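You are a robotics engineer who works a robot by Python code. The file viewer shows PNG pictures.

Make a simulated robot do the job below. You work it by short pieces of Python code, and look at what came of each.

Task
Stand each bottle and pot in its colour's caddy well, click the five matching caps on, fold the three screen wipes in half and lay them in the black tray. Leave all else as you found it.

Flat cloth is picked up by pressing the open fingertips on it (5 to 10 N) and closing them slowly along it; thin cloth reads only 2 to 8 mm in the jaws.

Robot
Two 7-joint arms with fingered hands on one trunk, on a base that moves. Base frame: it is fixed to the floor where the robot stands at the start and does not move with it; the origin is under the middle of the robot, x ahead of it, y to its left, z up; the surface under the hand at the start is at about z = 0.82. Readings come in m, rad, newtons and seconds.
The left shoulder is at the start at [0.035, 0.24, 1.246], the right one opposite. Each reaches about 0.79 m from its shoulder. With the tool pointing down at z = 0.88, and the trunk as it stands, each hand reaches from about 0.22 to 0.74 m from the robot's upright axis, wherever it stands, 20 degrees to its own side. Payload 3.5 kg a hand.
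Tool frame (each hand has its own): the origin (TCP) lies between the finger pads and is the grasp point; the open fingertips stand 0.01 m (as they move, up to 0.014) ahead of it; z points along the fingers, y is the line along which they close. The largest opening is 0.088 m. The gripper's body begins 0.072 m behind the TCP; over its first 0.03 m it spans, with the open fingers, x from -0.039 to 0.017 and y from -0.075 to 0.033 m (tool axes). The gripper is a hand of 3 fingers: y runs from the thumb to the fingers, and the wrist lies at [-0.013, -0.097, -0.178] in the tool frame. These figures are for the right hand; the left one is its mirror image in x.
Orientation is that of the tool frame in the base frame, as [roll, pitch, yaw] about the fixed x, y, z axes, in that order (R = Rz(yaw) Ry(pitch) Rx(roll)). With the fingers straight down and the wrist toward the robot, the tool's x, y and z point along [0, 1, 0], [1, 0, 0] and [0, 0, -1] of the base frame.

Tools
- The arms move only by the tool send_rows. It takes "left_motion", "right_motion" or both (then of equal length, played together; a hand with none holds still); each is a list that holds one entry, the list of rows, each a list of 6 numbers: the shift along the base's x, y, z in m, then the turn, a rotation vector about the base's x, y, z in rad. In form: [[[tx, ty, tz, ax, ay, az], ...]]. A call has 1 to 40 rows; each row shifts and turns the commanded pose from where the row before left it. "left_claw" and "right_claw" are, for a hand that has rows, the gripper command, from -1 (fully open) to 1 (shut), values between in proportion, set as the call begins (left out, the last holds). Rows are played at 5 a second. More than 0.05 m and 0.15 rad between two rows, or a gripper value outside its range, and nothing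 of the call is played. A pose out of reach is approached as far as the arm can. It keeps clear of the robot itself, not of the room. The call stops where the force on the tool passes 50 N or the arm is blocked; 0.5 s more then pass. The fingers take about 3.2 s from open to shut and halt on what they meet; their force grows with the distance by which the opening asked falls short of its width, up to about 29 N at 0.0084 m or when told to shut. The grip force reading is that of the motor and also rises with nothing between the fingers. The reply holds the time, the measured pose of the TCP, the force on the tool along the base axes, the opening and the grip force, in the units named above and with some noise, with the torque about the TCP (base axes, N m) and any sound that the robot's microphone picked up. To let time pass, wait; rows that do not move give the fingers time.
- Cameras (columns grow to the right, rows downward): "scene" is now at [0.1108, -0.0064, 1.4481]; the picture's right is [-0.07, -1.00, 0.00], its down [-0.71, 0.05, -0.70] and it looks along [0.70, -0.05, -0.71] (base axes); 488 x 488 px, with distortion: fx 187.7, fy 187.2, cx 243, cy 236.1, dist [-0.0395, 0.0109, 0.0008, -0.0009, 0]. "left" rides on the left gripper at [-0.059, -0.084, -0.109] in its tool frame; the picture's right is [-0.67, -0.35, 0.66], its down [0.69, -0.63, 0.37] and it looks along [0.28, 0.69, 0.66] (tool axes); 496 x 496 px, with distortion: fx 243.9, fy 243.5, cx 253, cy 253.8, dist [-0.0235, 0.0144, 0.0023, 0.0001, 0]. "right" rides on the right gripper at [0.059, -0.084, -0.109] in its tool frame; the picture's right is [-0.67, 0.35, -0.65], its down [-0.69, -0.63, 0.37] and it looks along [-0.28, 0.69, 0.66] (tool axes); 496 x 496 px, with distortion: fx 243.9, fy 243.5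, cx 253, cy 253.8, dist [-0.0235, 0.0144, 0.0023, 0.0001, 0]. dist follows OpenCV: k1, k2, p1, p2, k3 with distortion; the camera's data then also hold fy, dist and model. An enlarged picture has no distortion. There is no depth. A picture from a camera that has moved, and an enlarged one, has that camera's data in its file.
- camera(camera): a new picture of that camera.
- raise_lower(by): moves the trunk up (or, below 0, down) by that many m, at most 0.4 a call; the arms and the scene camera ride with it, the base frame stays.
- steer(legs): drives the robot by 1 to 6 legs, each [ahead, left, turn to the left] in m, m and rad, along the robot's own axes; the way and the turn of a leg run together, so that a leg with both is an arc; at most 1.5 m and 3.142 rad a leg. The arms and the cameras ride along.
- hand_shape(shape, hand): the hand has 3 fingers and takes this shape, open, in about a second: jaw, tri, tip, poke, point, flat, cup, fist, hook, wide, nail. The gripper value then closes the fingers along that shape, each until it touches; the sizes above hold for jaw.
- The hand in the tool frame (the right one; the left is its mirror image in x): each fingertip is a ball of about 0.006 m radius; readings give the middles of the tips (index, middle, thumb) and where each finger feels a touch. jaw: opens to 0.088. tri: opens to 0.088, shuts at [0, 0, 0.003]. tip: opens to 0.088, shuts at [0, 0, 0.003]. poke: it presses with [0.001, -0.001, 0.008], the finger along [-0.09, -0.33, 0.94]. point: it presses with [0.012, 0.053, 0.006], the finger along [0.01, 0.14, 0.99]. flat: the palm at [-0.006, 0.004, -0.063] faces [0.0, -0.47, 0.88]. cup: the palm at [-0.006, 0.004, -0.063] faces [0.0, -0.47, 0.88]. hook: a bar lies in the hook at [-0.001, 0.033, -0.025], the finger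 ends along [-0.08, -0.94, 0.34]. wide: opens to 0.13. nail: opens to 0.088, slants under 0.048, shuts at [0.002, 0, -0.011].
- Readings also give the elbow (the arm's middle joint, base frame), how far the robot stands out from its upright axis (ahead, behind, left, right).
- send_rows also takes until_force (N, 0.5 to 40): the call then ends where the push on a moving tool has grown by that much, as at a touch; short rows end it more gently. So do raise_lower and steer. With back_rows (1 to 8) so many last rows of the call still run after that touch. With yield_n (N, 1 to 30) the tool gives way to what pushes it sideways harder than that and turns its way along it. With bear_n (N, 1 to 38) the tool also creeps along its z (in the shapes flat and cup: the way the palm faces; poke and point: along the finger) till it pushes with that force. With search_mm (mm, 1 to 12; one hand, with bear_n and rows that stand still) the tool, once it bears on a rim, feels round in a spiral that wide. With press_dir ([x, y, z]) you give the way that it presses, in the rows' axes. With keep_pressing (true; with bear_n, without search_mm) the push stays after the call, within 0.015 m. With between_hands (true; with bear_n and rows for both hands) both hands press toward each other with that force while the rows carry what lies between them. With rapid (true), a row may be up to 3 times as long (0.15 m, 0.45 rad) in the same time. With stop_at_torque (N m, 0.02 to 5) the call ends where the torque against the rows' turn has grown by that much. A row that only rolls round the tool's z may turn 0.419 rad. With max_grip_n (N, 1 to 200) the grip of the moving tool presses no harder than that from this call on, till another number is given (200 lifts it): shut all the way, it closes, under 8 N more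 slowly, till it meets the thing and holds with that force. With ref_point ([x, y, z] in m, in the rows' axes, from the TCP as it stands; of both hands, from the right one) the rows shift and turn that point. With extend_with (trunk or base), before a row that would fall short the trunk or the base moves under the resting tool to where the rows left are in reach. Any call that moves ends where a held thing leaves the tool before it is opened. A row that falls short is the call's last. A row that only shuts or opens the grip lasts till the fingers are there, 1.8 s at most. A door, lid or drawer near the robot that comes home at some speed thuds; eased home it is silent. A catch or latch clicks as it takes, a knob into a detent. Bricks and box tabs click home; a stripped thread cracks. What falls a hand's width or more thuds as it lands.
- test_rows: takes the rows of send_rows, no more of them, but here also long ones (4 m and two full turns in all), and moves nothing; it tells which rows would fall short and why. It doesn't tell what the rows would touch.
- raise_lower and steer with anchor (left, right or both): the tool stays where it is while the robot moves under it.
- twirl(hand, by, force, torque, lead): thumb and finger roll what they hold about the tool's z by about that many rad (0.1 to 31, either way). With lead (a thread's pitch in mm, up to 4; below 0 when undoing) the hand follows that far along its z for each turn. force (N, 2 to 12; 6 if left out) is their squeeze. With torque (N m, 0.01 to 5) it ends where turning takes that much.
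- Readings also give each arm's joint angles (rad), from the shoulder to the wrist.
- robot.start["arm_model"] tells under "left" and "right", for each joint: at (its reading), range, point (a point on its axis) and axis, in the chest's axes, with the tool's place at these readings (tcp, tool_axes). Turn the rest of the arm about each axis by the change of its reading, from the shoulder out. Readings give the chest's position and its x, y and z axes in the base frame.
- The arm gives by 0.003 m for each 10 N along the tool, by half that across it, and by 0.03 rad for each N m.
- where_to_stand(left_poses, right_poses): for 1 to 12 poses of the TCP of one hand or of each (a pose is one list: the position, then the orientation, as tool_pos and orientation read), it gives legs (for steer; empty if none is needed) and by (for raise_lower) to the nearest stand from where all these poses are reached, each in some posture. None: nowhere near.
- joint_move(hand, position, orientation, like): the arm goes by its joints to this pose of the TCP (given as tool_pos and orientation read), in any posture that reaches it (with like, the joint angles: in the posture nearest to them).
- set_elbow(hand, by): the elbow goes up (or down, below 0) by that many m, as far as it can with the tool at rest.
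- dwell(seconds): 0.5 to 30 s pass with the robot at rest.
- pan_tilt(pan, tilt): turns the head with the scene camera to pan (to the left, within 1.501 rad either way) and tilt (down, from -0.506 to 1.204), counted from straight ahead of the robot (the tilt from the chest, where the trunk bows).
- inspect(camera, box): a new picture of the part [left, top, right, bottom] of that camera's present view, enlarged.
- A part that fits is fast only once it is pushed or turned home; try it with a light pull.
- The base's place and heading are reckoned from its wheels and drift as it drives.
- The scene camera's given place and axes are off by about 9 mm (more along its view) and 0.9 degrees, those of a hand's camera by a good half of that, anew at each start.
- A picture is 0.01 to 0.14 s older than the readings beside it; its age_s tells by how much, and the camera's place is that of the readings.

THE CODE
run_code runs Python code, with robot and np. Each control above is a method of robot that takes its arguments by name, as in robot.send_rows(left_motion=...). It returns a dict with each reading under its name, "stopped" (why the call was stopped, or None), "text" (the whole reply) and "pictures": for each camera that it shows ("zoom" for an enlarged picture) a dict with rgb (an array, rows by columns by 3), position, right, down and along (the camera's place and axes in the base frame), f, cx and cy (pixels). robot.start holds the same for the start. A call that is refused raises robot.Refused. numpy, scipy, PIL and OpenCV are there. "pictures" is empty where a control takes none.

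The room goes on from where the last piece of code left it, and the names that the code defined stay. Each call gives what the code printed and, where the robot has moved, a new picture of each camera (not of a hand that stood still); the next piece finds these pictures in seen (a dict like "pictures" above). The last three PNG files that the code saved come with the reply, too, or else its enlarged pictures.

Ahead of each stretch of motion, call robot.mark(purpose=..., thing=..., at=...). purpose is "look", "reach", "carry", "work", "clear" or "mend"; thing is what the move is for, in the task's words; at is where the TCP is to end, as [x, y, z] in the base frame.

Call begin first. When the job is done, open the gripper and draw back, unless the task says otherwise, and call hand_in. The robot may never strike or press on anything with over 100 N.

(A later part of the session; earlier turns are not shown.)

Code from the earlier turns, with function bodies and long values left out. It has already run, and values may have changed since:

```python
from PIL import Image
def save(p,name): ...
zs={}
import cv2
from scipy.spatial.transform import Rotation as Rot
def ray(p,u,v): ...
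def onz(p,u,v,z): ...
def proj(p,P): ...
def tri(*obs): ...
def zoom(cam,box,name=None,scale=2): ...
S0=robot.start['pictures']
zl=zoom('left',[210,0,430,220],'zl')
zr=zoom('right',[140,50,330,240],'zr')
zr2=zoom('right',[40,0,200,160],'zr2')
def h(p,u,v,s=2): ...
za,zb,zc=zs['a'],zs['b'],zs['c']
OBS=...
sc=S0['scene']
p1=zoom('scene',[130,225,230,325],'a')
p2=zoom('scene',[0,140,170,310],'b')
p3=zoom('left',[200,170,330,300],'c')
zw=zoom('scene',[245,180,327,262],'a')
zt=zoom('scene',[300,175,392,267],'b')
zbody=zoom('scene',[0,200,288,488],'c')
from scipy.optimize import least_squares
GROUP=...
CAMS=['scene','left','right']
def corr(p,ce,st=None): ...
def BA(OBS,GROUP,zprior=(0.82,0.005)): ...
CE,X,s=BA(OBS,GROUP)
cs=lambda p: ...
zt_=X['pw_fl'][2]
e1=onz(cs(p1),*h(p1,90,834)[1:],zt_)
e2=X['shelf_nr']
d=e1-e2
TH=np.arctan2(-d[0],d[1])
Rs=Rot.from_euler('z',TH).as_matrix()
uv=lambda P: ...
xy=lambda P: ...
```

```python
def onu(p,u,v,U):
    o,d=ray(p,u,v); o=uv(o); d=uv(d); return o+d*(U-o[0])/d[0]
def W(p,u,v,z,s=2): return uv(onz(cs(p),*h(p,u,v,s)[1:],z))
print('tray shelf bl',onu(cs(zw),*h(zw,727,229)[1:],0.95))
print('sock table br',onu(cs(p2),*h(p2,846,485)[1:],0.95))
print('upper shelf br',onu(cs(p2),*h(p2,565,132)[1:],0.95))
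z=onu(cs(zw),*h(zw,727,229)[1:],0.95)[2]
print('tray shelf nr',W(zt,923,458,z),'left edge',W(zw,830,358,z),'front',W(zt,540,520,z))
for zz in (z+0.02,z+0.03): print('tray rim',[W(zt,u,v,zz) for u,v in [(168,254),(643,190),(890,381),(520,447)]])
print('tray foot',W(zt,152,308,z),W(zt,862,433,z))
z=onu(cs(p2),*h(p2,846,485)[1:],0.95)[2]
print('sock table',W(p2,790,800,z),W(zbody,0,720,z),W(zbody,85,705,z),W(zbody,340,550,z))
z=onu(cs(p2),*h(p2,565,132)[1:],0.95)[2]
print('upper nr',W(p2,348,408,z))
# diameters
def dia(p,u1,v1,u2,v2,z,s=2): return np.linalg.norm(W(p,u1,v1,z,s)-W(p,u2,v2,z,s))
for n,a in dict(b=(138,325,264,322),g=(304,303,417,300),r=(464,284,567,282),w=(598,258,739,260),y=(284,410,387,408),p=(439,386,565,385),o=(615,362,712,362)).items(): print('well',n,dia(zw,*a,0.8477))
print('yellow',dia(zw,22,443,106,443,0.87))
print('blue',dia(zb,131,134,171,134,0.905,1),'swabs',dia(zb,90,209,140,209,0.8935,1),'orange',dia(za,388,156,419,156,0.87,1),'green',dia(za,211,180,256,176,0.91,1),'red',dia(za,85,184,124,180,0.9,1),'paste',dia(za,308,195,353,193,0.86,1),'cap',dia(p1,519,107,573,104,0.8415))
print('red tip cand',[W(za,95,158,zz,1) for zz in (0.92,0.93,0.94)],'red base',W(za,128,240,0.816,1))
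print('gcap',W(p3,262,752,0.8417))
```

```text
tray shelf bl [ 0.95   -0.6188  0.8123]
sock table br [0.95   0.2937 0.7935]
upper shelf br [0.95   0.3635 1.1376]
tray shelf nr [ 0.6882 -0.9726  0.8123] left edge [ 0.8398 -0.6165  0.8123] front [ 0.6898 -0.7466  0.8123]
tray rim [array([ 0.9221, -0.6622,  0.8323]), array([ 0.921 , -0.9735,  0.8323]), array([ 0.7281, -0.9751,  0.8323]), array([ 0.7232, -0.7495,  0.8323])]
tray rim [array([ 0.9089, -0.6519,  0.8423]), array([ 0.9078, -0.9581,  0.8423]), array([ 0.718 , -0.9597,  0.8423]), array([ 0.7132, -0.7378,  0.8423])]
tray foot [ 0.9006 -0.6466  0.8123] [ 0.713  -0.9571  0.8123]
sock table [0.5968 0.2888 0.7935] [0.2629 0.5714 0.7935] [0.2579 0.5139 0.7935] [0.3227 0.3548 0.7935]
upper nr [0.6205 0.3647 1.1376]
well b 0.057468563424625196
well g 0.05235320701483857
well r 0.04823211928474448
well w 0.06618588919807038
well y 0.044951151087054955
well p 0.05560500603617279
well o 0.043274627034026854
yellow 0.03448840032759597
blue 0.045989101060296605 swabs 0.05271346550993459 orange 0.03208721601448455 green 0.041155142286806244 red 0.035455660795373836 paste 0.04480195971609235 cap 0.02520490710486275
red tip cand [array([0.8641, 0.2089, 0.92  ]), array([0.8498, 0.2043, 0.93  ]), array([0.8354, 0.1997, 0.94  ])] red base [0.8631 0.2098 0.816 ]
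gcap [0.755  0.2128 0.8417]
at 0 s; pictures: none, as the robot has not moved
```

```python
def Rtool(psi,tilt=0,lean=0):
    # psi: heading of tool y in base frame; fingers down
    R0=np.array([[0,1,0],[1,0,0],[0,0,-1.]]).T
    return Rot.from_euler('z',psi).as_matrix()@Rot.from_euler('y',-tilt).as_matrix()@Rot.from_euler('x',lean).as_matrix()@R0
def rpy(R): return Rot.from_matrix(R).as_euler('xyz').tolist()
def pose(P,psi): return list(map(float,xy(P)))+rpy(Rtool(psi+TH))
wells=[pose((0.885,-0.317,0.92),0.2),pose((0.885,-0.547,0.90),-0.2),pose((0.813,-0.433,0.86),0)]
for extra in [[],[pose((0.9,-0.195,0.89),0.6)],[pose((0.9,-0.195,0.89),0.6),pose((0.873,-0.079,0.86),0.6),pose((0.837,0,0.85),0.7)],[pose((0.9,-0.195,0.89),0.6),pose((0.822,0.083,0.9),0.8)],[pose((0.863,0.21,0.9),0.8)]]:
    r=robot.where_to_stand(right_poses=wells+extra); print({k:v for k,v in r.items() if k!='pictures'})
for dx in (0.25,0.3,0.35,0.4,0.5):
    r=robot.test_rows(right_motion=[[[dx,-0.08,-0.14,0,0,0]]]); print(dx+0.438,r['text'])
print(r.keys())
```

```text
{'stopped': None, 'text': 'legs: [[0.3, -0.075, 0.0]]\nby: -0.2', 'legs': [[0.3, -0.075, 0.0]], 'by': -0.2}
{'stopped': None, 'text': 'legs: [[0.3, -0.075, 0.0], [0.0, 0.0, 0.262]]\nby: -0.1', 'legs': [[0.3, -0.075, 0.0], [0.0, 0.0, 0.262]], 'by': -0.1}
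{'stopped': None, 'text': 'legs: [[0.375, 0.0, 0.0]]\nby: -0.2', 'legs': [[0.375, 0.0, 0.0]], 'by': -0.2}
{'stopped': None, 'text': 'legs: [[0.3, 0.0, 0.0], [0.0, 0.0, 0.262]]\nby: -0.2', 'legs': [[0.3, 0.0, 0.0], [0.0, 0.0, 0.262]], 'by': -0.2}
{'stopped': None, 'text': 'legs: [[0.3, 0.075, 0.0], [0.0, 0.0, 0.524]]\nby: -0.2', 'legs': [[0.3, 0.075, 0.0], [0.0, 0.0, 0.524]], 'by': -0.2}
0.688 every row is in reach
right fingertips at the last pose, as now bent (base frame): [[0.736, -0.237, 0.89], [0.737, -0.251, 0.889], [0.637, -0.242, 0.891]]
0.738 right hand would fall short: row 1 (row 1: the arm is stretched; short by 0.036 m and 0.0 rad; the last pose is in reach with the trunk moved by -0.15 m; with extend_with the robot looks for a place from which the rows are in reach)
right fingertips at the last pose, as now bent (base frame): [[0.786, -0.237, 0.89], [0.787, -0.251, 0.889], [0.687, -0.242, 0.891]]
0.788 right hand would fall short: row 1 (row 1: the arm is stretched; short by 0.085 m and 0.0 rad; the last pose is in reach with the trunk moved by -0.3 m; with extend_with the robot looks for a place from which the rows are in reach)
right fingertips at the last pose, as now bent (base frame): [[0.836, -0.237, 0.89], [0.837, -0.251, 0.889], [0.737, -0.242, 0.891]]
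0.8380000000000001 right hand would fall short: row 1 (row 1: the arm is stretched; short by 0.133 m and 0.0 rad; the last pose is in reach with the trunk moved by -0.3 m; with extend_with the robot looks for a place from which the rows are in reach)
right fingertips at the last pose, as now bent (base frame): [[0.886, -0.237, 0.89], [0.887, -0.251, 0.889], [0.787, -0.242, 0.891]]
0.938 right hand would fall short: row 1 (row 1: the arm is stretched; short by 0.23 m and 0.0 rad; no clear posture reaches the last pose from here; it does with the base 0.2 m ahead and 0.0 to the left and the trunk moved by -0.15; with extend_with the robot looks for a place from which the rows are in reach)
right fingertips at the last pose, as now bent (base frame): [[0.986, -0.237, 0.89], [0.987, -0.251, 0.889], [0.887, -0.242, 0.891]]
dict_keys(['stopped', 'text', 'right hand would fall short', 'right fingertips at the last pose, as now bent (base frame)', 'pictures'])
at 0 s; pictures: scene
```

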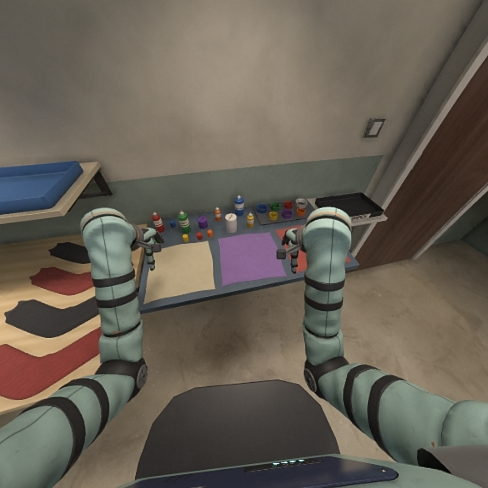

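```python
AM=robot.start['arm_model']
def fk(hand,q,full=False):
    m=AM[hand]; R=np.eye(3); t=np.zeros(3); pts=[];axs=[]
    for i in range(7):
        a=np.array(m['axis'][i]); a=a/np.linalg.norm(a); p=np.array(m['point'][i])
        pts.append(R@p+t); axs.append(R@a)
        Ri=Rot.from_rotvec(a*(q[i]-m['at'][i])).as_matrix()
        t=R@(p-Ri@p)+t; R=R@Ri
    P=R@np.array(m['tcp'])+t; T=R@np.array(m['tool_axes']).T
    return (P,T,np.array(pts),np.array(axs)) if full else (P,T)
import re
def need(x,z,y=-0.24):
    r=robot.test_rows(right_motion=[[[x-0.438,y+0.1617,z-1.0305,0,0,0]]]); t=r['text'].split('\n')[0]
    if 'every row' in t: return 0
    m=re.search(r'in reach with the trunk moved by (-?[\d.]+)',t); return float(m.group(1)) if m else None
for z in (0.89,1.0,0.75):
    print(z,[(round(x,2),need(x,z)) for x in np.arange(0.62,0.92,0.02)])
```

```text
0.89 [(np.float64(0.62), 0), (np.float64(0.64), 0), (np.float64(0.66), 0), (np.float64(0.68), 0), (np.float64(0.7), 0), (np.float64(0.72), -0.15), (np.float64(0.74), -0.15), (np.float64(0.76), -0.2), (np.float64(0.78), -0.25), (np.float64(0.8), -0.2), (np.float64(0.82), -0.25), (np.float64(0.84), -0.3), (np.float64(0.86), None), (np.float64(0.88), None), (np.float64(0.9), None), (np.float64(0.92), None)]
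1.0 [(np.float64(0.62), 0), (np.float64(0.64), 0), (np.float64(0.66), 0), (np.float64(0.68), 0), (np.float64(0.7), 0), (np.float64(0.72), 0), (np.float64(0.74), -0.05), (np.float64(0.76), -0.1), (np.float64(0.78), -0.15), (np.float64(0.8), -0.25), (np.float64(0.82), None), (np.float64(0.84), None), (np.float64(0.86), None), (np.float64(0.88), None), (np.float64(0.9), None), (np.float64(0.92), None)]
0.75 [(np.float64(0.62), 0), (np.float64(0.64), -0.1), (np.float64(0.66), -0.1), (np.float64(0.68), -0.15), (np.float64(0.7), -0.15), (np.float64(0.72), -0.2), (np.float64(0.74), -0.2), (np.float64(0.76), -0.25), (np.float64(0.78), -0.25), (np.float64(0.8), -0.3), (np.float64(0.82), -0.3), (np.float64(0.84), -0.3), (np.float64(0.86), -0.3), (np.float64(0.88), None), (np.float64(0.9), None), (np.float64(0.92), None)]
at 0 s; pictures: scene
```

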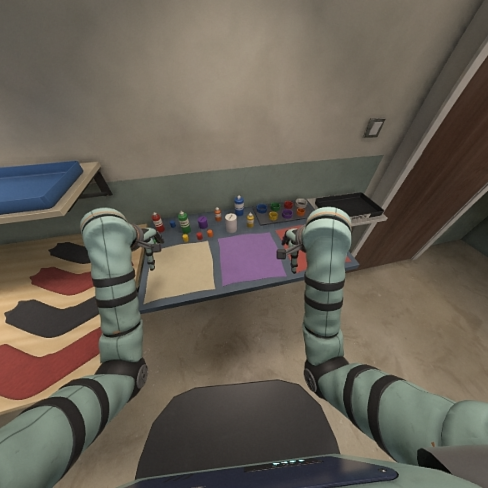

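```python
robot.mark(purpose='reach',thing='bottles',at=[0.484,0.218,1.02])
r=robot.raise_lower(by=-0.1,anchor='both'); print(r['text'])
```

```text
t: 0.9
left_tool_pos: [0.4841, 0.2173, 1.0201]
left_orientation: [-3.14, 0.0, 1.572]
left_wrist_force: [-0.1, -1.1, -1.2]
left_ft_torque: [0.12, 0.06, 0.0]
left_opening: 0.0878
left_gripper_force: 0.1
left_shape: jaw
left_fingertips: [[-0.0046, 0.0493, 0.0016], [0.0087, 0.0501, 0.0027], [0.0002, -0.0493, 0.0005]]
left_joint angles: [0.546, -0.017, 0.159, 2.066, 0.855, -2.407, 0.883]
left_elbow: [0.197, 0.222, 0.983]
right_tool_pos: [0.4376, -0.1616, 1.0304]
right_orientation: [-3.138, 0.002, 1.571]
right_wrist_force: [0.4, 2.0, 0.3]
right_ft_torque: [-0.22, 0.07, -0.04]
right_opening: 0.0878
right_gripper_force: 0.1
right_shape: jaw
right_fingertips: [[0.0051, 0.0492, 0.0018], [-0.009, 0.0496, 0.0031], [0.0, -0.0504, 0.0005]]
right_joint angles: [0.483, -0.175, 0.01, 2.227, 0.812, -2.601, 1.038]
right_elbow: [0.172, -0.174, 0.976]
right hand out of reach, approached as far as the arm can: row 1
trunk travel left (down, up): [-0.311, 0.143]
robot x, y, heading: [0.0, -0.0003, -0.001]
stands out: [0.55, 0.23, 0.3, 0.31]
chest position: [-0.0111, 0.0001, 1.238]
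chest axes: [[0.9984, 0.0, -0.0565], [0.0, 1.0, -0.0001], [0.0565, 0.0001, 0.9984]]
head pan, tilt: [-0.072, 0.74]
at 1 s; pictures: scene
```

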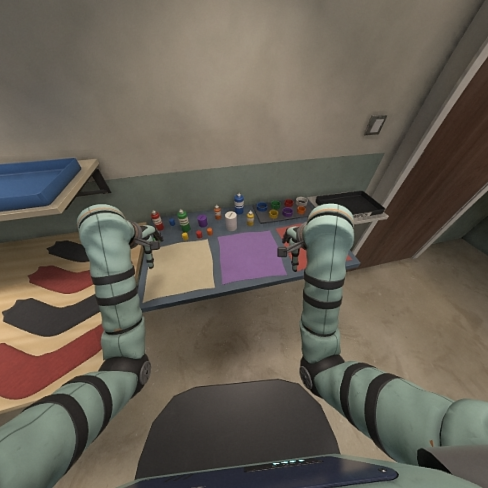

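```python
t=xy((0.245,-0.355,0)); a=TH+0.001
leg=Rot.from_euler('z',-a/2).apply(t)
robot.mark(purpose='reach',thing='bottles',at=xy((0.73,-0.137,1.02)).tolist())
r=robot.steer(legs=[[float(leg[0]),float(leg[1]),float(a)]]); print(r['text']); print(uv(np.array(r['robot x, y, heading'])))
```

```text
t: 4.7
left_tool_pos: [0.7391, -0.0077, 1.0195]
left_orientation: [-3.138, 0.0, 1.74]
left_wrist_force: [-0.9, -0.6, -0.9]
left_ft_torque: [-0.16, -0.15, -0.07]
left_opening: 0.0878
left_gripper_force: 0.0
left_shape: jaw
left_fingertips: [[-0.0046, 0.0493, 0.0016], [0.0087, 0.0501, 0.0027], [0.0002, -0.0493, 0.0005]]
left_joint angles: [0.553, -0.019, 0.164, 2.066, 0.859, -2.417, 0.885]
left_elbow: [0.456, -0.052, 0.982]
right_tool_pos: [0.7565, -0.3895, 1.0299]
right_orientation: [-3.138, 0.0, 1.738]
right_wrist_force: [0.5, -0.4, 0.1]
right_ft_torque: [0.03, 0.17, -0.02]
right_opening: 0.0878
right_gripper_force: 0.1
right_shape: jaw
right_fingertips: [[0.0051, 0.0492, 0.0018], [-0.009, 0.0496, 0.0031], [0.0, -0.0504, 0.0005]]
right_joint angles: [0.492, -0.115, -0.021, 2.229, 0.911, -2.655, 1.148]
right_elbow: [0.504, -0.462, 0.973]
trunk travel left (down, up): [-0.311, 0.143]
robot x, y, heading: [0.2907, -0.3034, 0.163]
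stands out: [0.55, 0.26, 0.3, 0.31]
chest position: [0.2875, -0.305, 1.236]
chest axes: [[0.9842, 0.1667, -0.0588], [-0.167, 0.986, 0.0004], [0.058, 0.0094, 0.9983]]
head pan, tilt: [-0.072, 0.74]
[ 0.2379 -0.3464  0.163 ]
at 5 s; pictures: scene, right, left
```

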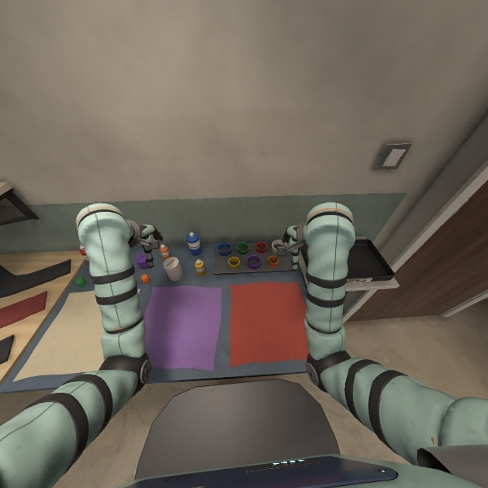

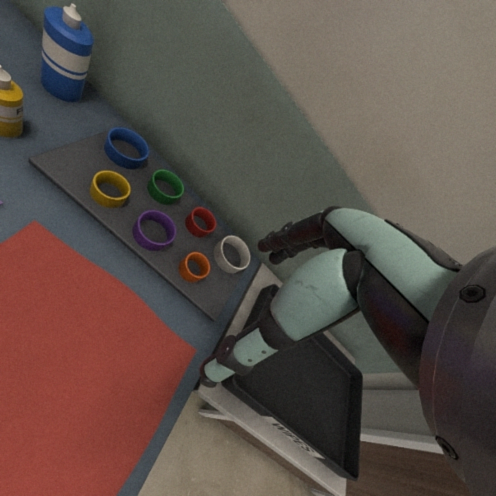

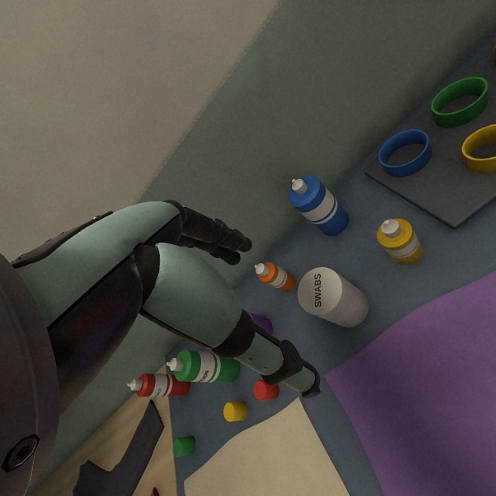

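```python
STAND=1
def zoom(cam,box,name=None,scale=2):
    p=robot.inspect(camera=cam,box=[int(x) for x in box])['pictures']['zoom']; p['cam']=cam; p['stand']=STAND
    if name:
        im=Image.fromarray(p['rgb']); im.resize((im.width*scale,im.height*scale),Image.LANCZOS).save(name+'.png')
    return p
s1=zoom('scene',[210,215,300,305],'a'); r1=zoom('right',[80,115,260,295],'b'); l1=zoom('left',[245,160,435,350],'c')
S1={k:dict(v,cam=k,stand=1) for k,v in seen.items()}
```

```text
at 5 s; pictures: a.png, b.png, c.png
```

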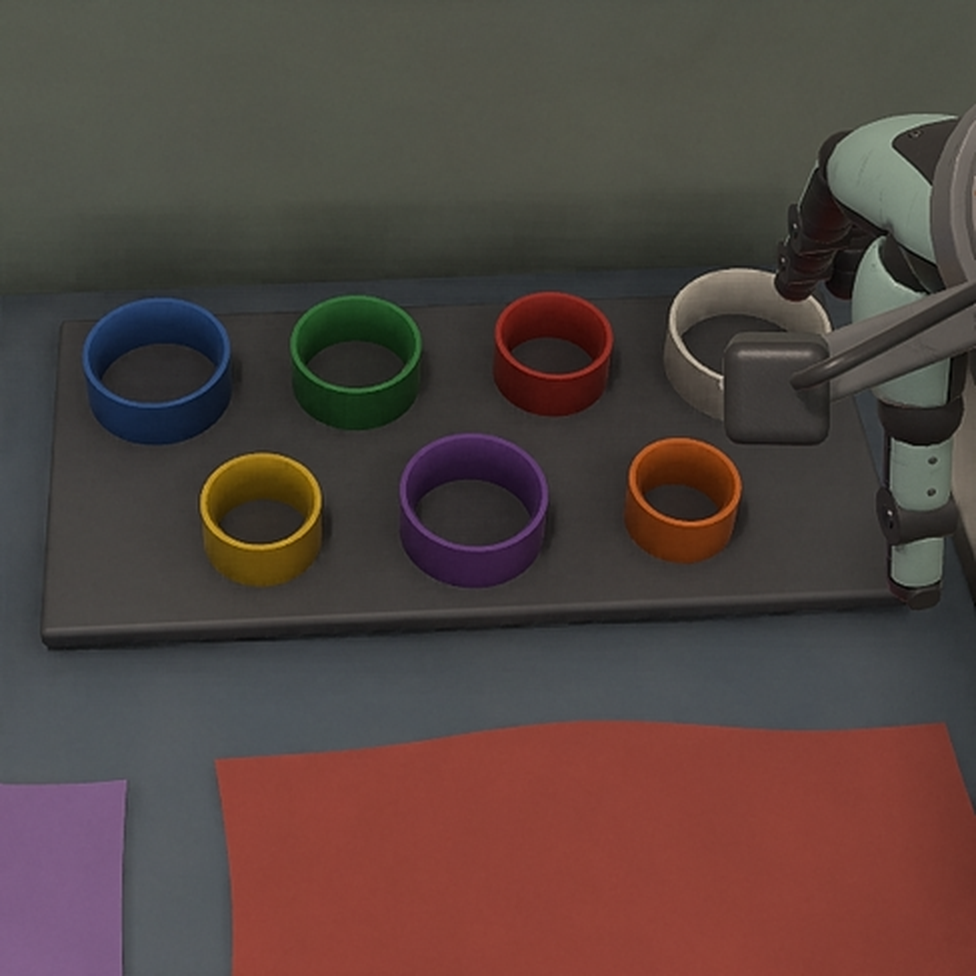

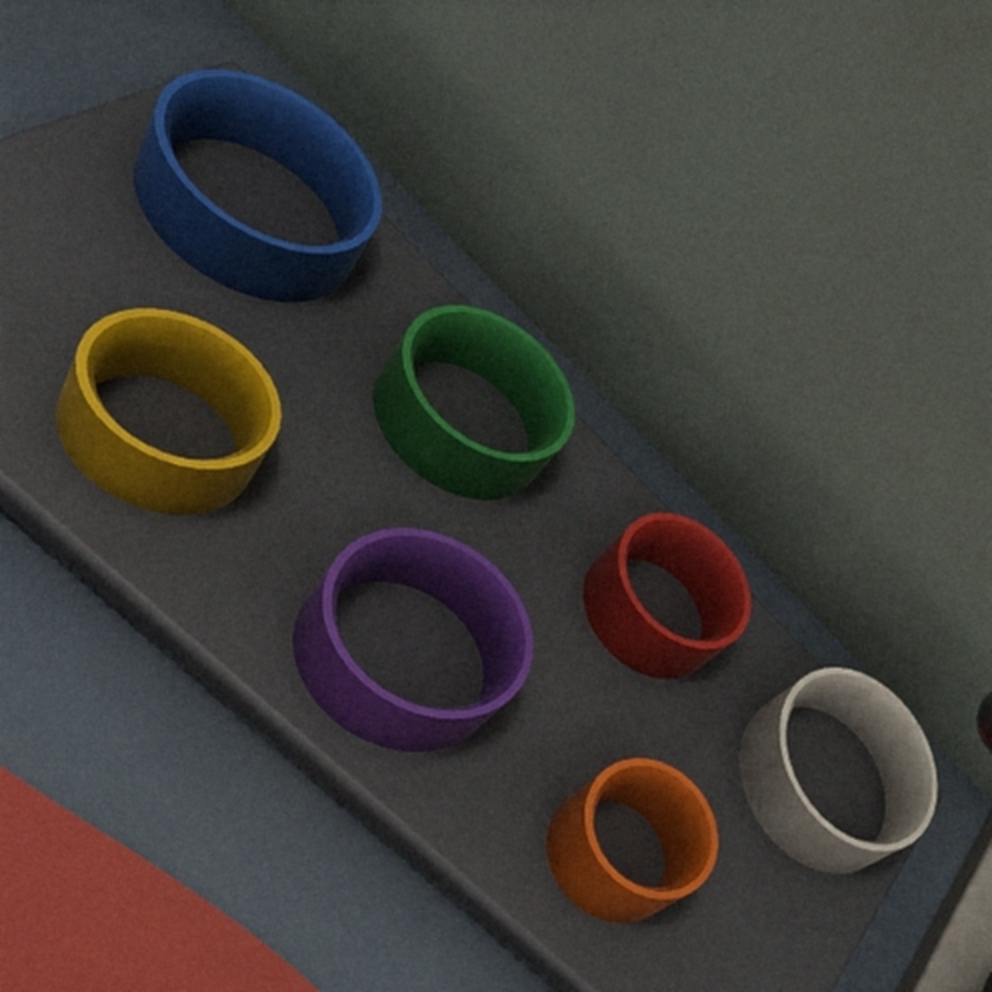

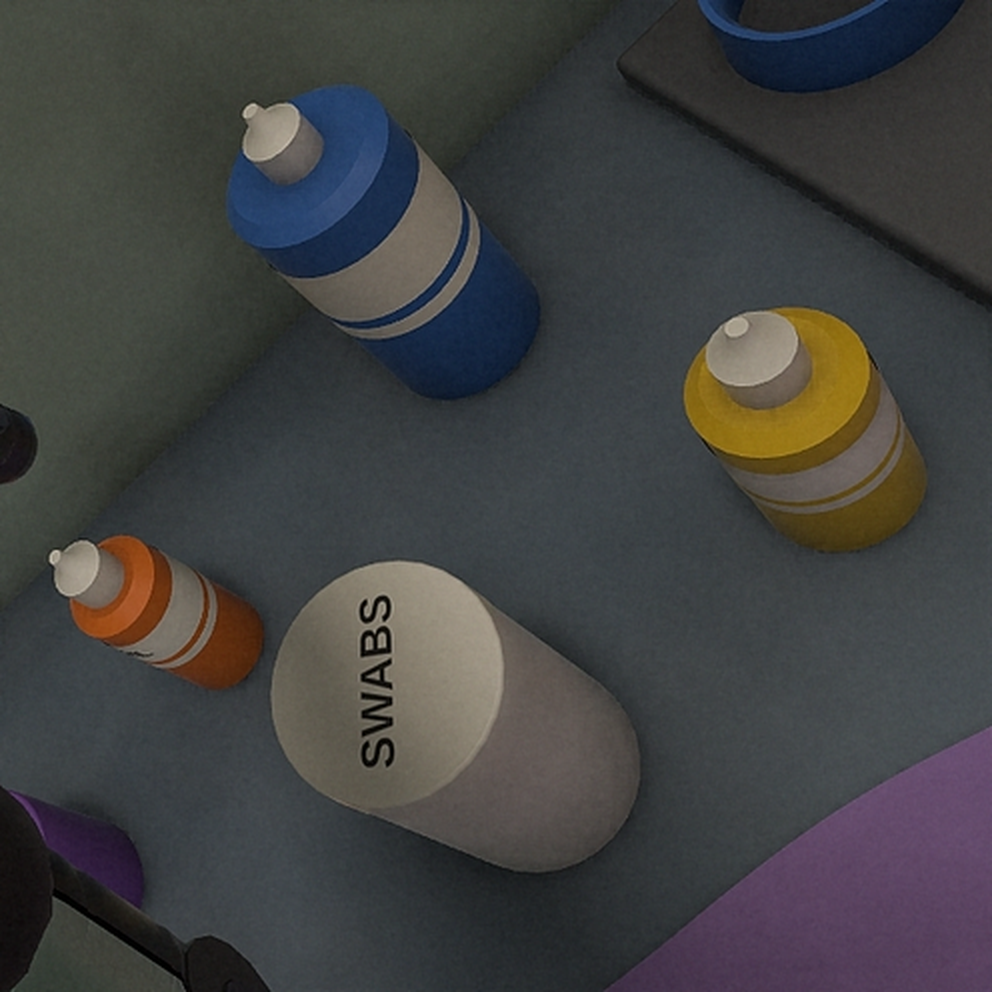

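```python
s2=zoom('scene',[132,215,222,305],'a'); l2=zoom('left',[120,305,340,495],'b'); l3=zoom('left',[355,60,495,235],'c')
```

```text
at 5 s; pictures: a.png, b.png, c.png
```

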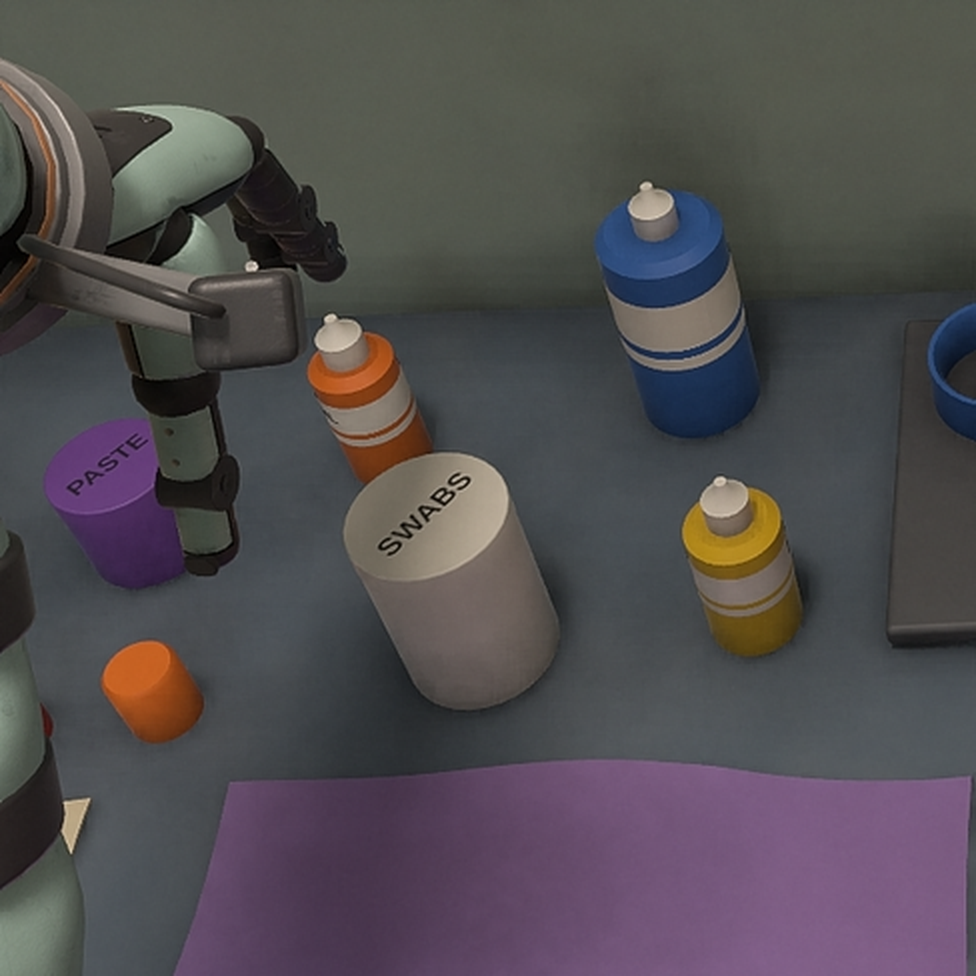

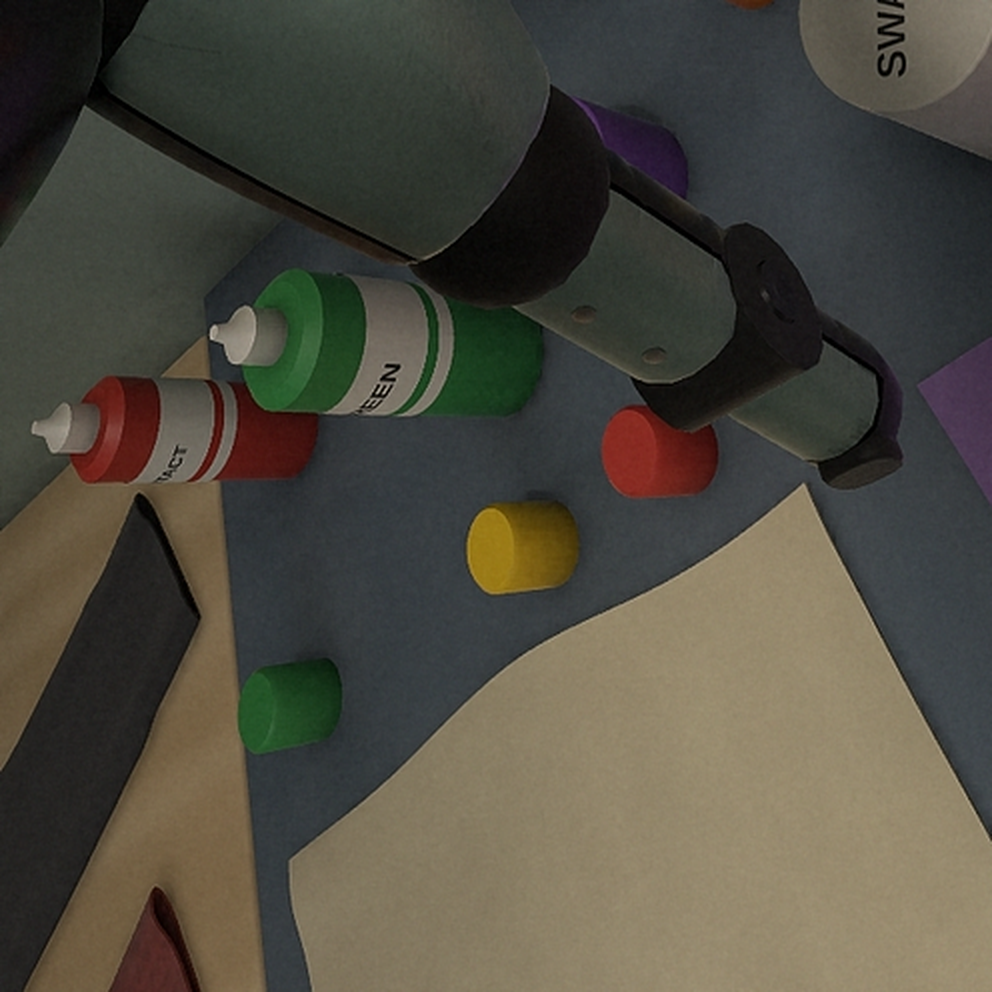

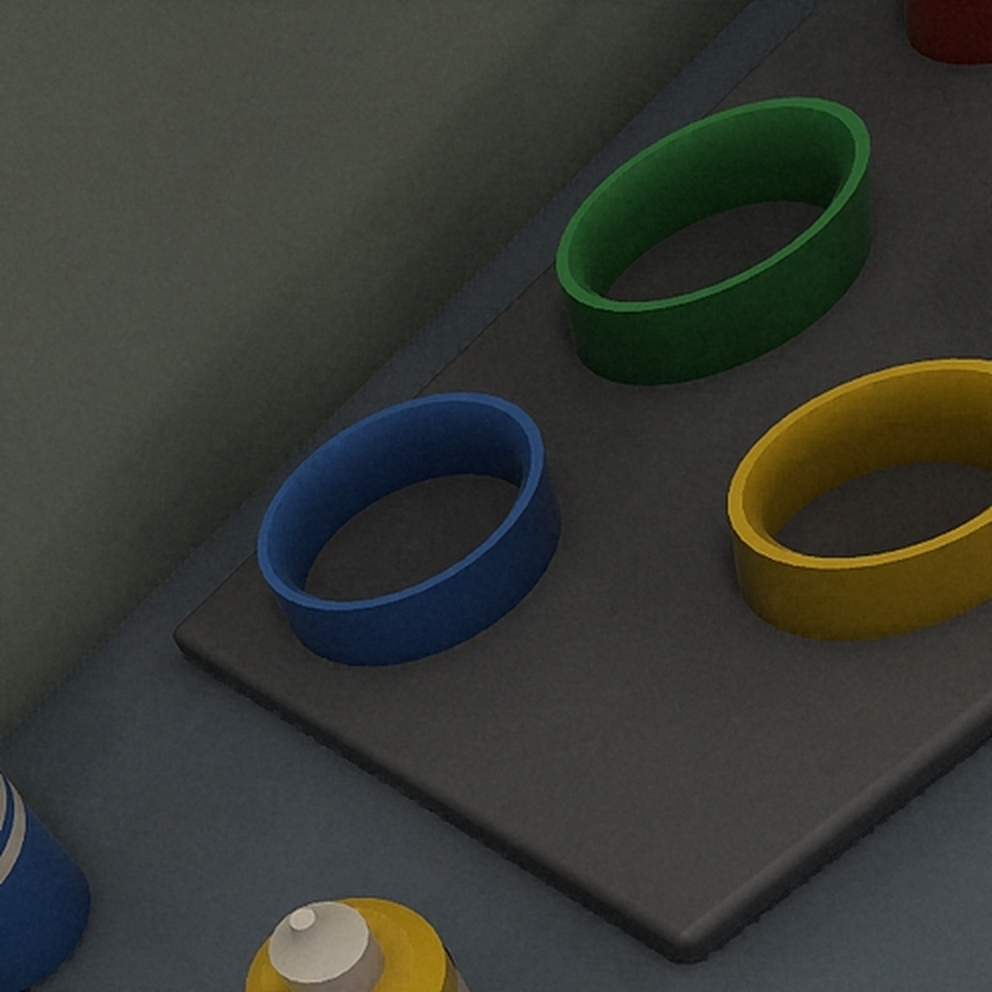

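```python
from scipy.ndimage import map_coordinates, gaussian_filter
from scipy.optimize import minimize
REF=1
ST={0:np.zeros(3),1:np.zeros(3)}
SPIV={0:np.array([0.8,-0.1,0]),1:np.array([0.8,-0.1,0])}
def corr(p,ce,st=None):
    st=ST if st is None else st
    e=ce[p['cam']]; A=np.stack([p['right'],p['down'],p['along']],1)
    U,_,Vt=np.linalg.svd(A); A=U@Vt
    A2=A@Rot.from_rotvec(e[3:]).as_matrix(); pos=p['position']+A@e[:3]
    s=st[p['stand']]
    if np.any(s):
        c,sn=np.cos(s[2]),np.sin(s[2]); Rz=np.array([[c,-sn,0],[sn,c,0],[0,0,1]]); pv=SPIV[p['stand']]
        pos=Rz@(pos-pv)+pv+[s[0],s[1],0]; A2=Rz@A2
    q=dict(p); q.update(position=pos,right=A2[:,0],down=A2[:,1],along=A2[:,2]); return q
def fproj(q,P):
    P=np.atleast_2d(P)-q['position']; z=P@q['along']; x=P@q['right']/z; y=P@q['down']/z
    if q.get('dist') is not None:
        k1,k2,t1,t2,k3=q['dist']; r2=x*x+y*y; g=1+k1*r2+k2*r2*r2
        x,y=x*g+2*t1*x*y+t2*(r2+2*x*x), y*g+t1*(r2+2*y*y)+2*t2*x*y
    return np.stack([q['f']*x+q['cx'],q.get('fy',q['f'])*y+q['cy']],1)
ZP=[0.817,0.004]
def BA(free=(0,),verbose=True):
    global CE,X,ST
    names=list(OBS); gs=list(GROUP); nf=len(free)
    X0=[X[n] if n in X else tri(*[(cs(p),u,v) for p,u,v in OBS[n]])[0] if len(OBS[n])>1 else onz(cs(OBS[n][0][0]),*OBS[n][0][1:],0.83) for n in names]
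    x0=np.r_[np.concatenate([CE[c] for c in CAMS]),np.ravel([ST[k] for k in free]),np.ravel(X0),[np.mean([X0[names.index(n)][2] for n in GROUP[g]]) for g in gs]]
    pics={}
    for i,n in enumerate(names):
        for p,u,v in OBS[n]: pics.setdefault(id(p),[p,[],[]]); pics[id(p)][1].append(i); pics[id(p)][2].append((u,v))
    o=18+3*nf
    def un(x):
        ce={c:x[6*i:6*i+6] for i,c in enumerate(CAMS)}; st=dict(ST); st.update({k:x[18+3*i:21+3*i] for i,k in enumerate(free)})
        return ce,st,x[o:o+3*len(names)].reshape(-1,3),dict(zip(gs,x[-len(gs):]))
    def f(x):
        ce,st,XX,gz=un(x)
        r=[ce['scene'][:3]/0.006,ce['scene'][3:]/0.01,ce['left'][:3]/0.003,ce['left'][3:]/0.006,ce['right'][:3]/0.003,ce['right'][3:]/0.006]
        r+=[st[k]/0.03 for k in free]
        for p,ii,px in pics.values():
            q=corr(p,ce,st); dist=np.linalg.norm(XX[ii]-q['position'],axis=1)
            sig=np.hypot(0.6,p['f']*0.0004/dist)[:,None]
            e=((fproj(q,XX[ii])-px)/sig).ravel(); r.append(np.sign(e)*np.sqrt(8*(np.sqrt(1+e*e/4)-1)))
        for g in gs: r.append(np.array([XX[names.index(n)][2]-gz[g] for n in GROUP[g]])/0.0006)
        r.append([(gz['table']-ZP[0])/ZP[1]])
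        return np.concatenate(r)
    s=least_squares(f,x0,x_scale=0.01,max_nfev=15)
    CE,ST,XX,gz=un(s.x); X.update(dict(zip(names,XX)))
    sd=np.sqrt(np.diag(np.linalg.pinv(s.jac.T@s.jac)))
    print('rms',np.sqrt(np.mean(s.fun**2)),gz); [print(c,CE[c],'sd',sd[6*i:6*i+6]) for i,c in enumerate(CAMS)]; print(ST)
    if verbose:
        for i,n in enumerate(names): print(n,uv(X[n]),'sd',sd[o+3*i:o+3*i+3].round(4),[float(np.round(np.linalg.norm(fproj(cs(p),X[n])[0]-[u,v]),1)) for p,u,v in OBS[n]])
def circ(C,r,n=72,a0=0,a1=2*np.pi):
    a=np.linspace(a0,a1,n,endpoint=False); return np.array(C)+r*np.stack([np.cos(a),np.sin(a),0*a],1)
def samp(im,px):
    if im.ndim==2: return map_coordinates(im,[px[:,1],px[:,0]],order=1,mode='nearest')
    return np.stack([samp(im[...,c],px) for c in range(im.shape[2])],1)
def fit_ring(p,C,r,mode='ring',rng=0.006,fixr=False):
    q=cs(p); im=gaussian_filter(np.log(p['rgb'].astype(float)+12),(0.8,0.8,0)); g=im.mean(2); H,Wd=g.shape
    def sc_(x):
        c=np.array([x[0],x[1],C[2]]); rr=r if fixr else x[2]
        a=fproj(q,circ(c,rr)); ok=(a[:,0]>2)&(a[:,0]<Wd-3)&(a[:,1]>2)&(a[:,1]<H-3)
        if mode=='ring':
            v=np.minimum(samp(g,a)-samp(g,fproj(q,circ(c,rr-0.002))),0.5)+np.minimum(samp(g,a)-samp(g,fproj(q,circ(c,rr+0.002))),0.5)
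        else:
            v=np.minimum(np.linalg.norm(samp(im,fproj(q,circ(c,rr-0.0005)))-samp(im,fproj(q,circ(c,rr+0.0005))),axis=1),0.5)
        return -np.sum(v*ok)/72
    gr=np.arange(-rng,rng+1e-6,0.001)
    best=min(([C[0]+dx,C[1]+dy,r] for dx in gr for dy in gr),key=sc_)
    s=minimize(sc_,best,method='Nelder-Mead',options=dict(xatol=2e-5,fatol=1e-5,initial_simplex=np.array([best]+[np.array(best)+0.0007*e for e in np.eye(3)])))
    c=np.array([s.x[0],s.x[1],C[2]]); return c,s.x[2],-s.fun,(p,*fproj(q,c)[0])
OBS['blue_tip']+=[h(l1,250,111),h(s2,646,185)]; OBS['yellow_tip']+=[h(l1,736,327),h(s2,720,481),h(l3,301,919)]; OBS['orange_tip']+=[h(l1,54,557),h(s2,331,317)]
OBS['green_tip']+=[h(l2,212,332)]; OBS['red_tip']=[(za,95,158),h(p2,887,420),h(l2,34,428)]
OBS['pw_fl']+=[h(s2,230,782),h(l2,917,386)]; OBS['bw_fr']+=[h(s2,90,798),h(l2,806,483)]; OBS['pw_fr']+=[h(s1,126,780),h(s2,970,776)]; OBS['rw_fl']+=[h(s1,216,760),(S1['right'],38,221)]
OBS['rw_fr']=[h(s1,945,723),(S1['right'],196,350)]; GROUP['table'].append('rw_fr')
OBS['bw_fl'].append(h(l2,289,860)); OBS['ycap'].append(h(l2,491,548)); OBS['rcap'].append(h(l2,630,452)); OBS['gcap']=[h(l2,257,710)]; GROUP['cap'].append('gcap'); OBS['ocap'].append(h(s2,141,669))
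OBS['swabs_top']+=[h(s2,428,516),h(l1,385,682)]
del OBS['cad_nl'],OBS['cad_fl'],GROUP['cad'],OBS['shelf_nr']; GROUP['table'].remove('shelf_nr')
BA(verbose=False)
RW=dict(b=0.0275,g=0.025,r=0.023,w=0.032,y=0.0215,p=0.0268,o=0.0205)
for k in RW:
    OBS[k+'well']=[]
    for p in [zw,s1,r1]+([l3] if k in 'bgy' else [])+([zr] if k in 'bgy' else [])+([zl] if k=='b' else []):
        c,rr,sco,ob=fit_ring(p,X[k+'well'],RW[k]); print(k,p['cam'],p['stand'],uv(c),round(rr,4),round(sco,2)); OBS[k+'well'].append(ob)
BA()
```

```text
rms 0.6492618215807886 {'table': np.float64(0.8159752220937723), 'cap': np.float64(0.8419126676531465), 'well': np.float64(0.848938496148169)}
scene [ 0.007   0.002   0.0096  0.0121 -0.0056 -0.003 ] sd [0.0026 0.0025 0.0039 0.0027 0.0032 0.0031]
left [ 0.0002  0.      0.0032  0.0033 -0.0042 -0.0019] sd [0.0023 0.0021 0.002  0.0028 0.0034 0.0027]
right [ 0.0014 -0.0004 -0.0058 -0.0004  0.0054  0.0003] sd [0.0022 0.0022 0.002  0.0033 0.0027 0.0031]
{0: array([-0.0074,  0.0014, -0.004 ]), 1: array([0., 0., 0.])}
b scene 0 [ 0.8813 -0.3155  0.8491] 0.027 0.4
b scene 1 [ 0.8814 -0.3155  0.8491] 0.027 0.62
b right 1 [ 0.8802 -0.3158  0.8491] 0.0269 0.67
b left 1 [ 0.8819 -0.3161  0.8491] 0.027 0.74
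b right 0 [ 0.8814 -0.3155  0.8491] 0.027 0.29
b left 0 [ 0.8818 -0.3153  0.8491] 0.027 0.43
g scene 0 [ 0.8816 -0.3924  0.8488] 0.024 0.48
g scene 1 [ 0.8816 -0.3923  0.8488] 0.024 0.7
g right 1 [ 0.8805 -0.392   0.8488] 0.024 0.7
g left 1 [ 0.8821 -0.3933  0.8488] 0.024 0.72
g right 0 [ 0.8821 -0.3927  0.8488] 0.0241 0.3
r scene 0 [ 0.8811 -0.4691  0.8489] 0.0215 0.44
r scene 1 [ 0.8814 -0.4692  0.8489] 0.0215 0.65
r right 1 [ 0.8803 -0.4686  0.8489] 0.0215 0.65
w scene 0 [ 0.8806 -0.5458  0.8489] 0.0299 0.59
w scene 1 [ 0.8799 -0.5481  0.8489] 0.0317 0.27
w right 1 [ 0.881  -0.5426  0.8489] 0.0322 0.17
y scene 0 [ 0.808  -0.3538  0.8489] 0.0206 0.78
y scene 1 [ 0.8078 -0.3537  0.8489] 0.0206 0.95
y right 1 [ 0.8069 -0.3536  0.8489] 0.0205 0.95
y left 1 [ 0.8086 -0.3541  0.8489] 0.0207 0.66
y right 0 [ 0.8079 -0.3537  0.8489] 0.0206 0.58
p scene 0 [ 0.8078 -0.4305  0.8489] 0.0255 0.45
p scene 1 [ 0.8077 -0.4305  0.8489] 0.0256 0.71
p right 1 [ 0.8065 -0.4298  0.8489] 0.0255 0.78
o scene 0 [ 0.8068 -0.5097  0.8489] 0.0211 0.18
o scene 1 [ 0.8094 -0.5085  0.8489] 0.0206 0.24
o right 1 [ 0.8063 -0.5064  0.8489] 0.0191 0.85
rms 0.7103761225451503 {'table': np.float64(0.8164146056971755), 'cap': np.float64(0.8424599835096297), 'well': np.float64(0.8493301029550321)}
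scene [ 0.0066  0.0038  0.0112  0.0136 -0.0061 -0.0019] sd [0.0024 0.0023 0.0038 0.002  0.003  0.003 ]
left [ 0.0011  0.0011  0.0034  0.0053 -0.0065 -0.0003] sd [0.0022 0.0021 0.002  0.0026 0.0027 0.0026]
right [ 0.0029 -0.0013 -0.0059 -0.0019  0.0011 -0.0002] sd [0.0022 0.0021 0.002  0.003  0.0022 0.003 ]
{0: array([-0.0066,  0.0009, -0.004 ]), 1: array([0., 0., 0.])}
blue_tip [ 0.8945 -0.1934  0.9307] sd [0.0033 0.0027 0.0024] [0.2, 0.3, 0.7, 0.3, 0.6]
yellow_tip [ 0.7867 -0.2253  0.8955] sd [0.0026 0.0024 0.0025] [0.3, 0.6, 0.9, 0.8, 0.3, 0.4, 0.1]
orange_tip [ 0.8697 -0.0774  0.8953] sd [0.0031 0.0033 0.0026] [0.3, 0.3, 0.5, 0.2, 0.3, 0.5]
green_tip [0.8176 0.0847 0.9357] sd [0.003  0.0043 0.0024] [1.0, 0.3, 0.2, 0.7]
pw_fl [ 0.7303 -0.0541  0.8164] sd [0.0025 0.0032 0.003 ] [0.3, 0.4, 0.2, 0.1, 1.0, 0.5, 0.5, 0.6]
bw_fr [ 0.7269 -0.0092  0.8166] sd [0.0025 0.0035 0.003 ] [0.6, 0.6, 0.3, 1.5, 1.2, 0.4, 0.9, 0.6]
pw_fr [ 0.717  -0.3044  0.8167] sd [0.0024 0.0022 0.003 ] [0.4, 1.4, 0.7, 0.3, 0.6]
rw_fl [ 0.7242 -0.3351  0.8159] sd [0.0024 0.0022 0.003 ] [0.4, 0.1, 0.5, 1.5, 1.7]
swabs_top [ 0.7793 -0.1299  0.8933] sd [0.0026 0.0028 0.0026] [0.2, 1.3, 0.8, 0.6, 1.2]
paste_top [0.8333 0.002  0.8609] sd [0.0032 0.0038 0.0028] [0.3, 0.1, 0.1, 0.4]
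ocap [ 0.7599 -0.0242  0.8422] sd [0.0027 0.0035 0.0029] [0.8, 0.5, 1.3, 0.9, 0.5]
rcap [0.7529 0.0254 0.8427] sd [0.0027 0.0038 0.0028] [1.6, 0.9, 1.8, 0.6, 1.1, 0.2]
ycap [0.7554 0.0882 0.8425] sd [0.0028 0.0042 0.0029] [1.5, 0.5, 1.6, 0.8, 1.1, 0.3]
bwell [ 0.8806 -0.315   0.8492] sd [0.0032 0.0024 0.0028] [0.4, 0.3, 0.5, 0.6, 0.4, 0.2]
ywell [ 0.8073 -0.3529  0.849 ] sd [0.0028 0.0022 0.0028] [0.2, 0.2, 0.5, 0.4, 0.3]
gwell [ 0.8801 -0.3916  0.8494] sd [0.0033 0.0024 0.0028] [0.5, 0.3, 0.3, 0.5, 0.5]
bcap [0.8705 0.1488 0.8425] sd [0.0036 0.0049 0.0029] [0.7, 0.8]
bw_nl [0.4703 0.2418 0.8164] sd [0.0034 0.0051 0.003 ] [0.2, 0.2]
bw_nr [ 0.4737 -0.0094  0.8164] sd [0.0028 0.0033 0.003 ] [0.0]
pw_nl [ 0.4787 -0.0375  0.8163] sd [0.0027 0.0032 0.003 ] [0.4, 0.3]
pw_nr [ 0.4649 -0.2871  0.8164] sd [0.0024 0.0024 0.003 ] [1.1, 1.6]
rw_nl [ 0.4689 -0.3304  0.8164] sd [0.0024 0.0024 0.003 ] [0.8, 0.5]
rw_nr [ 0.4681 -0.5814  0.8166] sd [0.0026 0.0034 0.003 ] [0.6, 1.4]
bw_fl [0.7234 0.2416 0.8163] sd [0.003  0.0054 0.003 ] [0.3, 0.2]
rwell [ 0.8801 -0.468   0.8493] sd [0.0034 0.0025 0.0028] [0.2, 0.1, 0.3]
wwell [ 0.8791 -0.5437  0.8495] sd [0.0036 0.0028 0.0028] [0.3, 3.8, 3.3]
pwell [ 0.8066 -0.4293  0.8493] sd [0.0029 0.0023 0.0028] [0.4, 0.2, 0.4]
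owell [ 0.8064 -0.5067  0.8496] sd [0.003  0.0026 0.0028] [1.7, 1.9, 1.4]
red_tip [0.8537 0.2073 0.9259] sd [0.0033 0.0053 0.0025] [0.3, 0.6, 0.3]
rw_fr [ 0.7218 -0.5853  0.8164] sd [0.0028 0.003  0.003 ] [0.5, 0.6]
gcap [0.7604 0.2138 0.8425] sd [0.003  0.0054 0.0029] [0.0]
at 5 s; pictures: none, as the robot has not moved
```

```python
RW=dict(b=0.027,g=0.024,r=0.0215,w=0.030,y=0.0206,p=0.0255,o=0.0191)
for k in 'wo':
    OBS[k+'well']=[]
    for p in [zw,s1,r1]:
        c,rr,sco,ob=fit_ring(p,X[k+'well'],RW[k]); print(k,uv(c),round(rr,4),round(sco,2)); OBS[k+'well'].append(ob)
BA(verbose=False)
LAST=r
def toolT(r,hd): return np.array(r[hd+'_tool_pos']),Rot.from_euler('xyz',r[hd+'_orientation']).as_matrix()
def tips(r,hd):
    P,R=toolT(r,hd); return P+np.array(r[hd+'_fingertips'])@R.T
def overlay(p,name,curves=(),balls=(),pts=(),scale=2,gain=1.0):
    q=cs(p); im=np.clip(cv2.resize(p['rgb'],None,fx=scale,fy=scale,interpolation=cv2.INTER_CUBIC)*gain,0,255).astype(np.uint8)
    T=lambda P:(fproj(q,P)+.5)*scale-.5
    for c in curves: cv2.polylines(im,[np.round(T(c)*8).astype(np.int32)],True,(0,255,255),1,cv2.LINE_AA,3)
    for C,rad in balls:
        d=C-q['position']; d/=np.linalg.norm(d); a=np.cross(d,[0.3,0.2,1]); a/=np.linalg.norm(a); b=np.cross(d,a); t=np.linspace(0,6.283,40)[:,None]
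        cv2.polylines(im,[np.round(T(C+rad*(a*np.cos(t)+b*np.sin(t)))*8).astype(np.int32)],True,(255,255,0),1,cv2.LINE_AA,3)
    for P in pts: cv2.drawMarker(im,tuple(np.round(T(P)[0]).astype(int).tolist()),(255,0,255),cv2.MARKER_CROSS,14,1)
    Image.fromarray(im).save(name+'.png')
lt=zoom('left',[170,215,360,405]); rt=zoom('right',[150,215,340,405])
overlay(lt,'a',balls=[(t,0.006) for t in tips(r,'left')],gain=1.8); overlay(rt,'b',balls=[(t,0.006) for t in tips(r,'right')],gain=1.6)
st_=zoom('scene',[135,205,305,290]); overlay(st_,'c',balls=[(t,0.006) for hd in ('left','right') for t in tips(r,hd)],gain=1.5,scale=3)
```

```text
w [ 0.8793 -0.5441  0.8495] 0.0298 0.59
w [ 0.8795 -0.5442  0.8495] 0.0296 0.44
w [ 0.8789 -0.5446  0.8495] 0.0298 0.8
o [ 0.8062 -0.5056  0.8496] 0.019 0.58
o [ 0.8061 -0.506   0.8496] 0.0191 0.86
o [ 0.806  -0.506   0.8496] 0.019 0.85
rms 0.6135735291584151 {'table': np.float64(0.8161025825646014), 'cap': np.float64(0.8421392036590719), 'well': np.float64(0.8492902798007765)}
scene [ 0.0066  0.0034  0.0103  0.0136 -0.0056 -0.0025] sd [0.0024 0.0023 0.0038 0.002  0.003  0.003 ]
left [ 0.001   0.0009  0.0033  0.0052 -0.0063 -0.0008] sd [0.0022 0.0021 0.002  0.0026 0.0027 0.0026]
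right [ 0.0026 -0.0013 -0.0057 -0.0018  0.0026 -0.0004] sd [0.0022 0.0021 0.002  0.003  0.0022 0.003 ]
{0: array([-0.0073,  0.0012, -0.0045]), 1: array([0., 0., 0.])}
at 5 s; pictures: a.png, b.png, c.png
```

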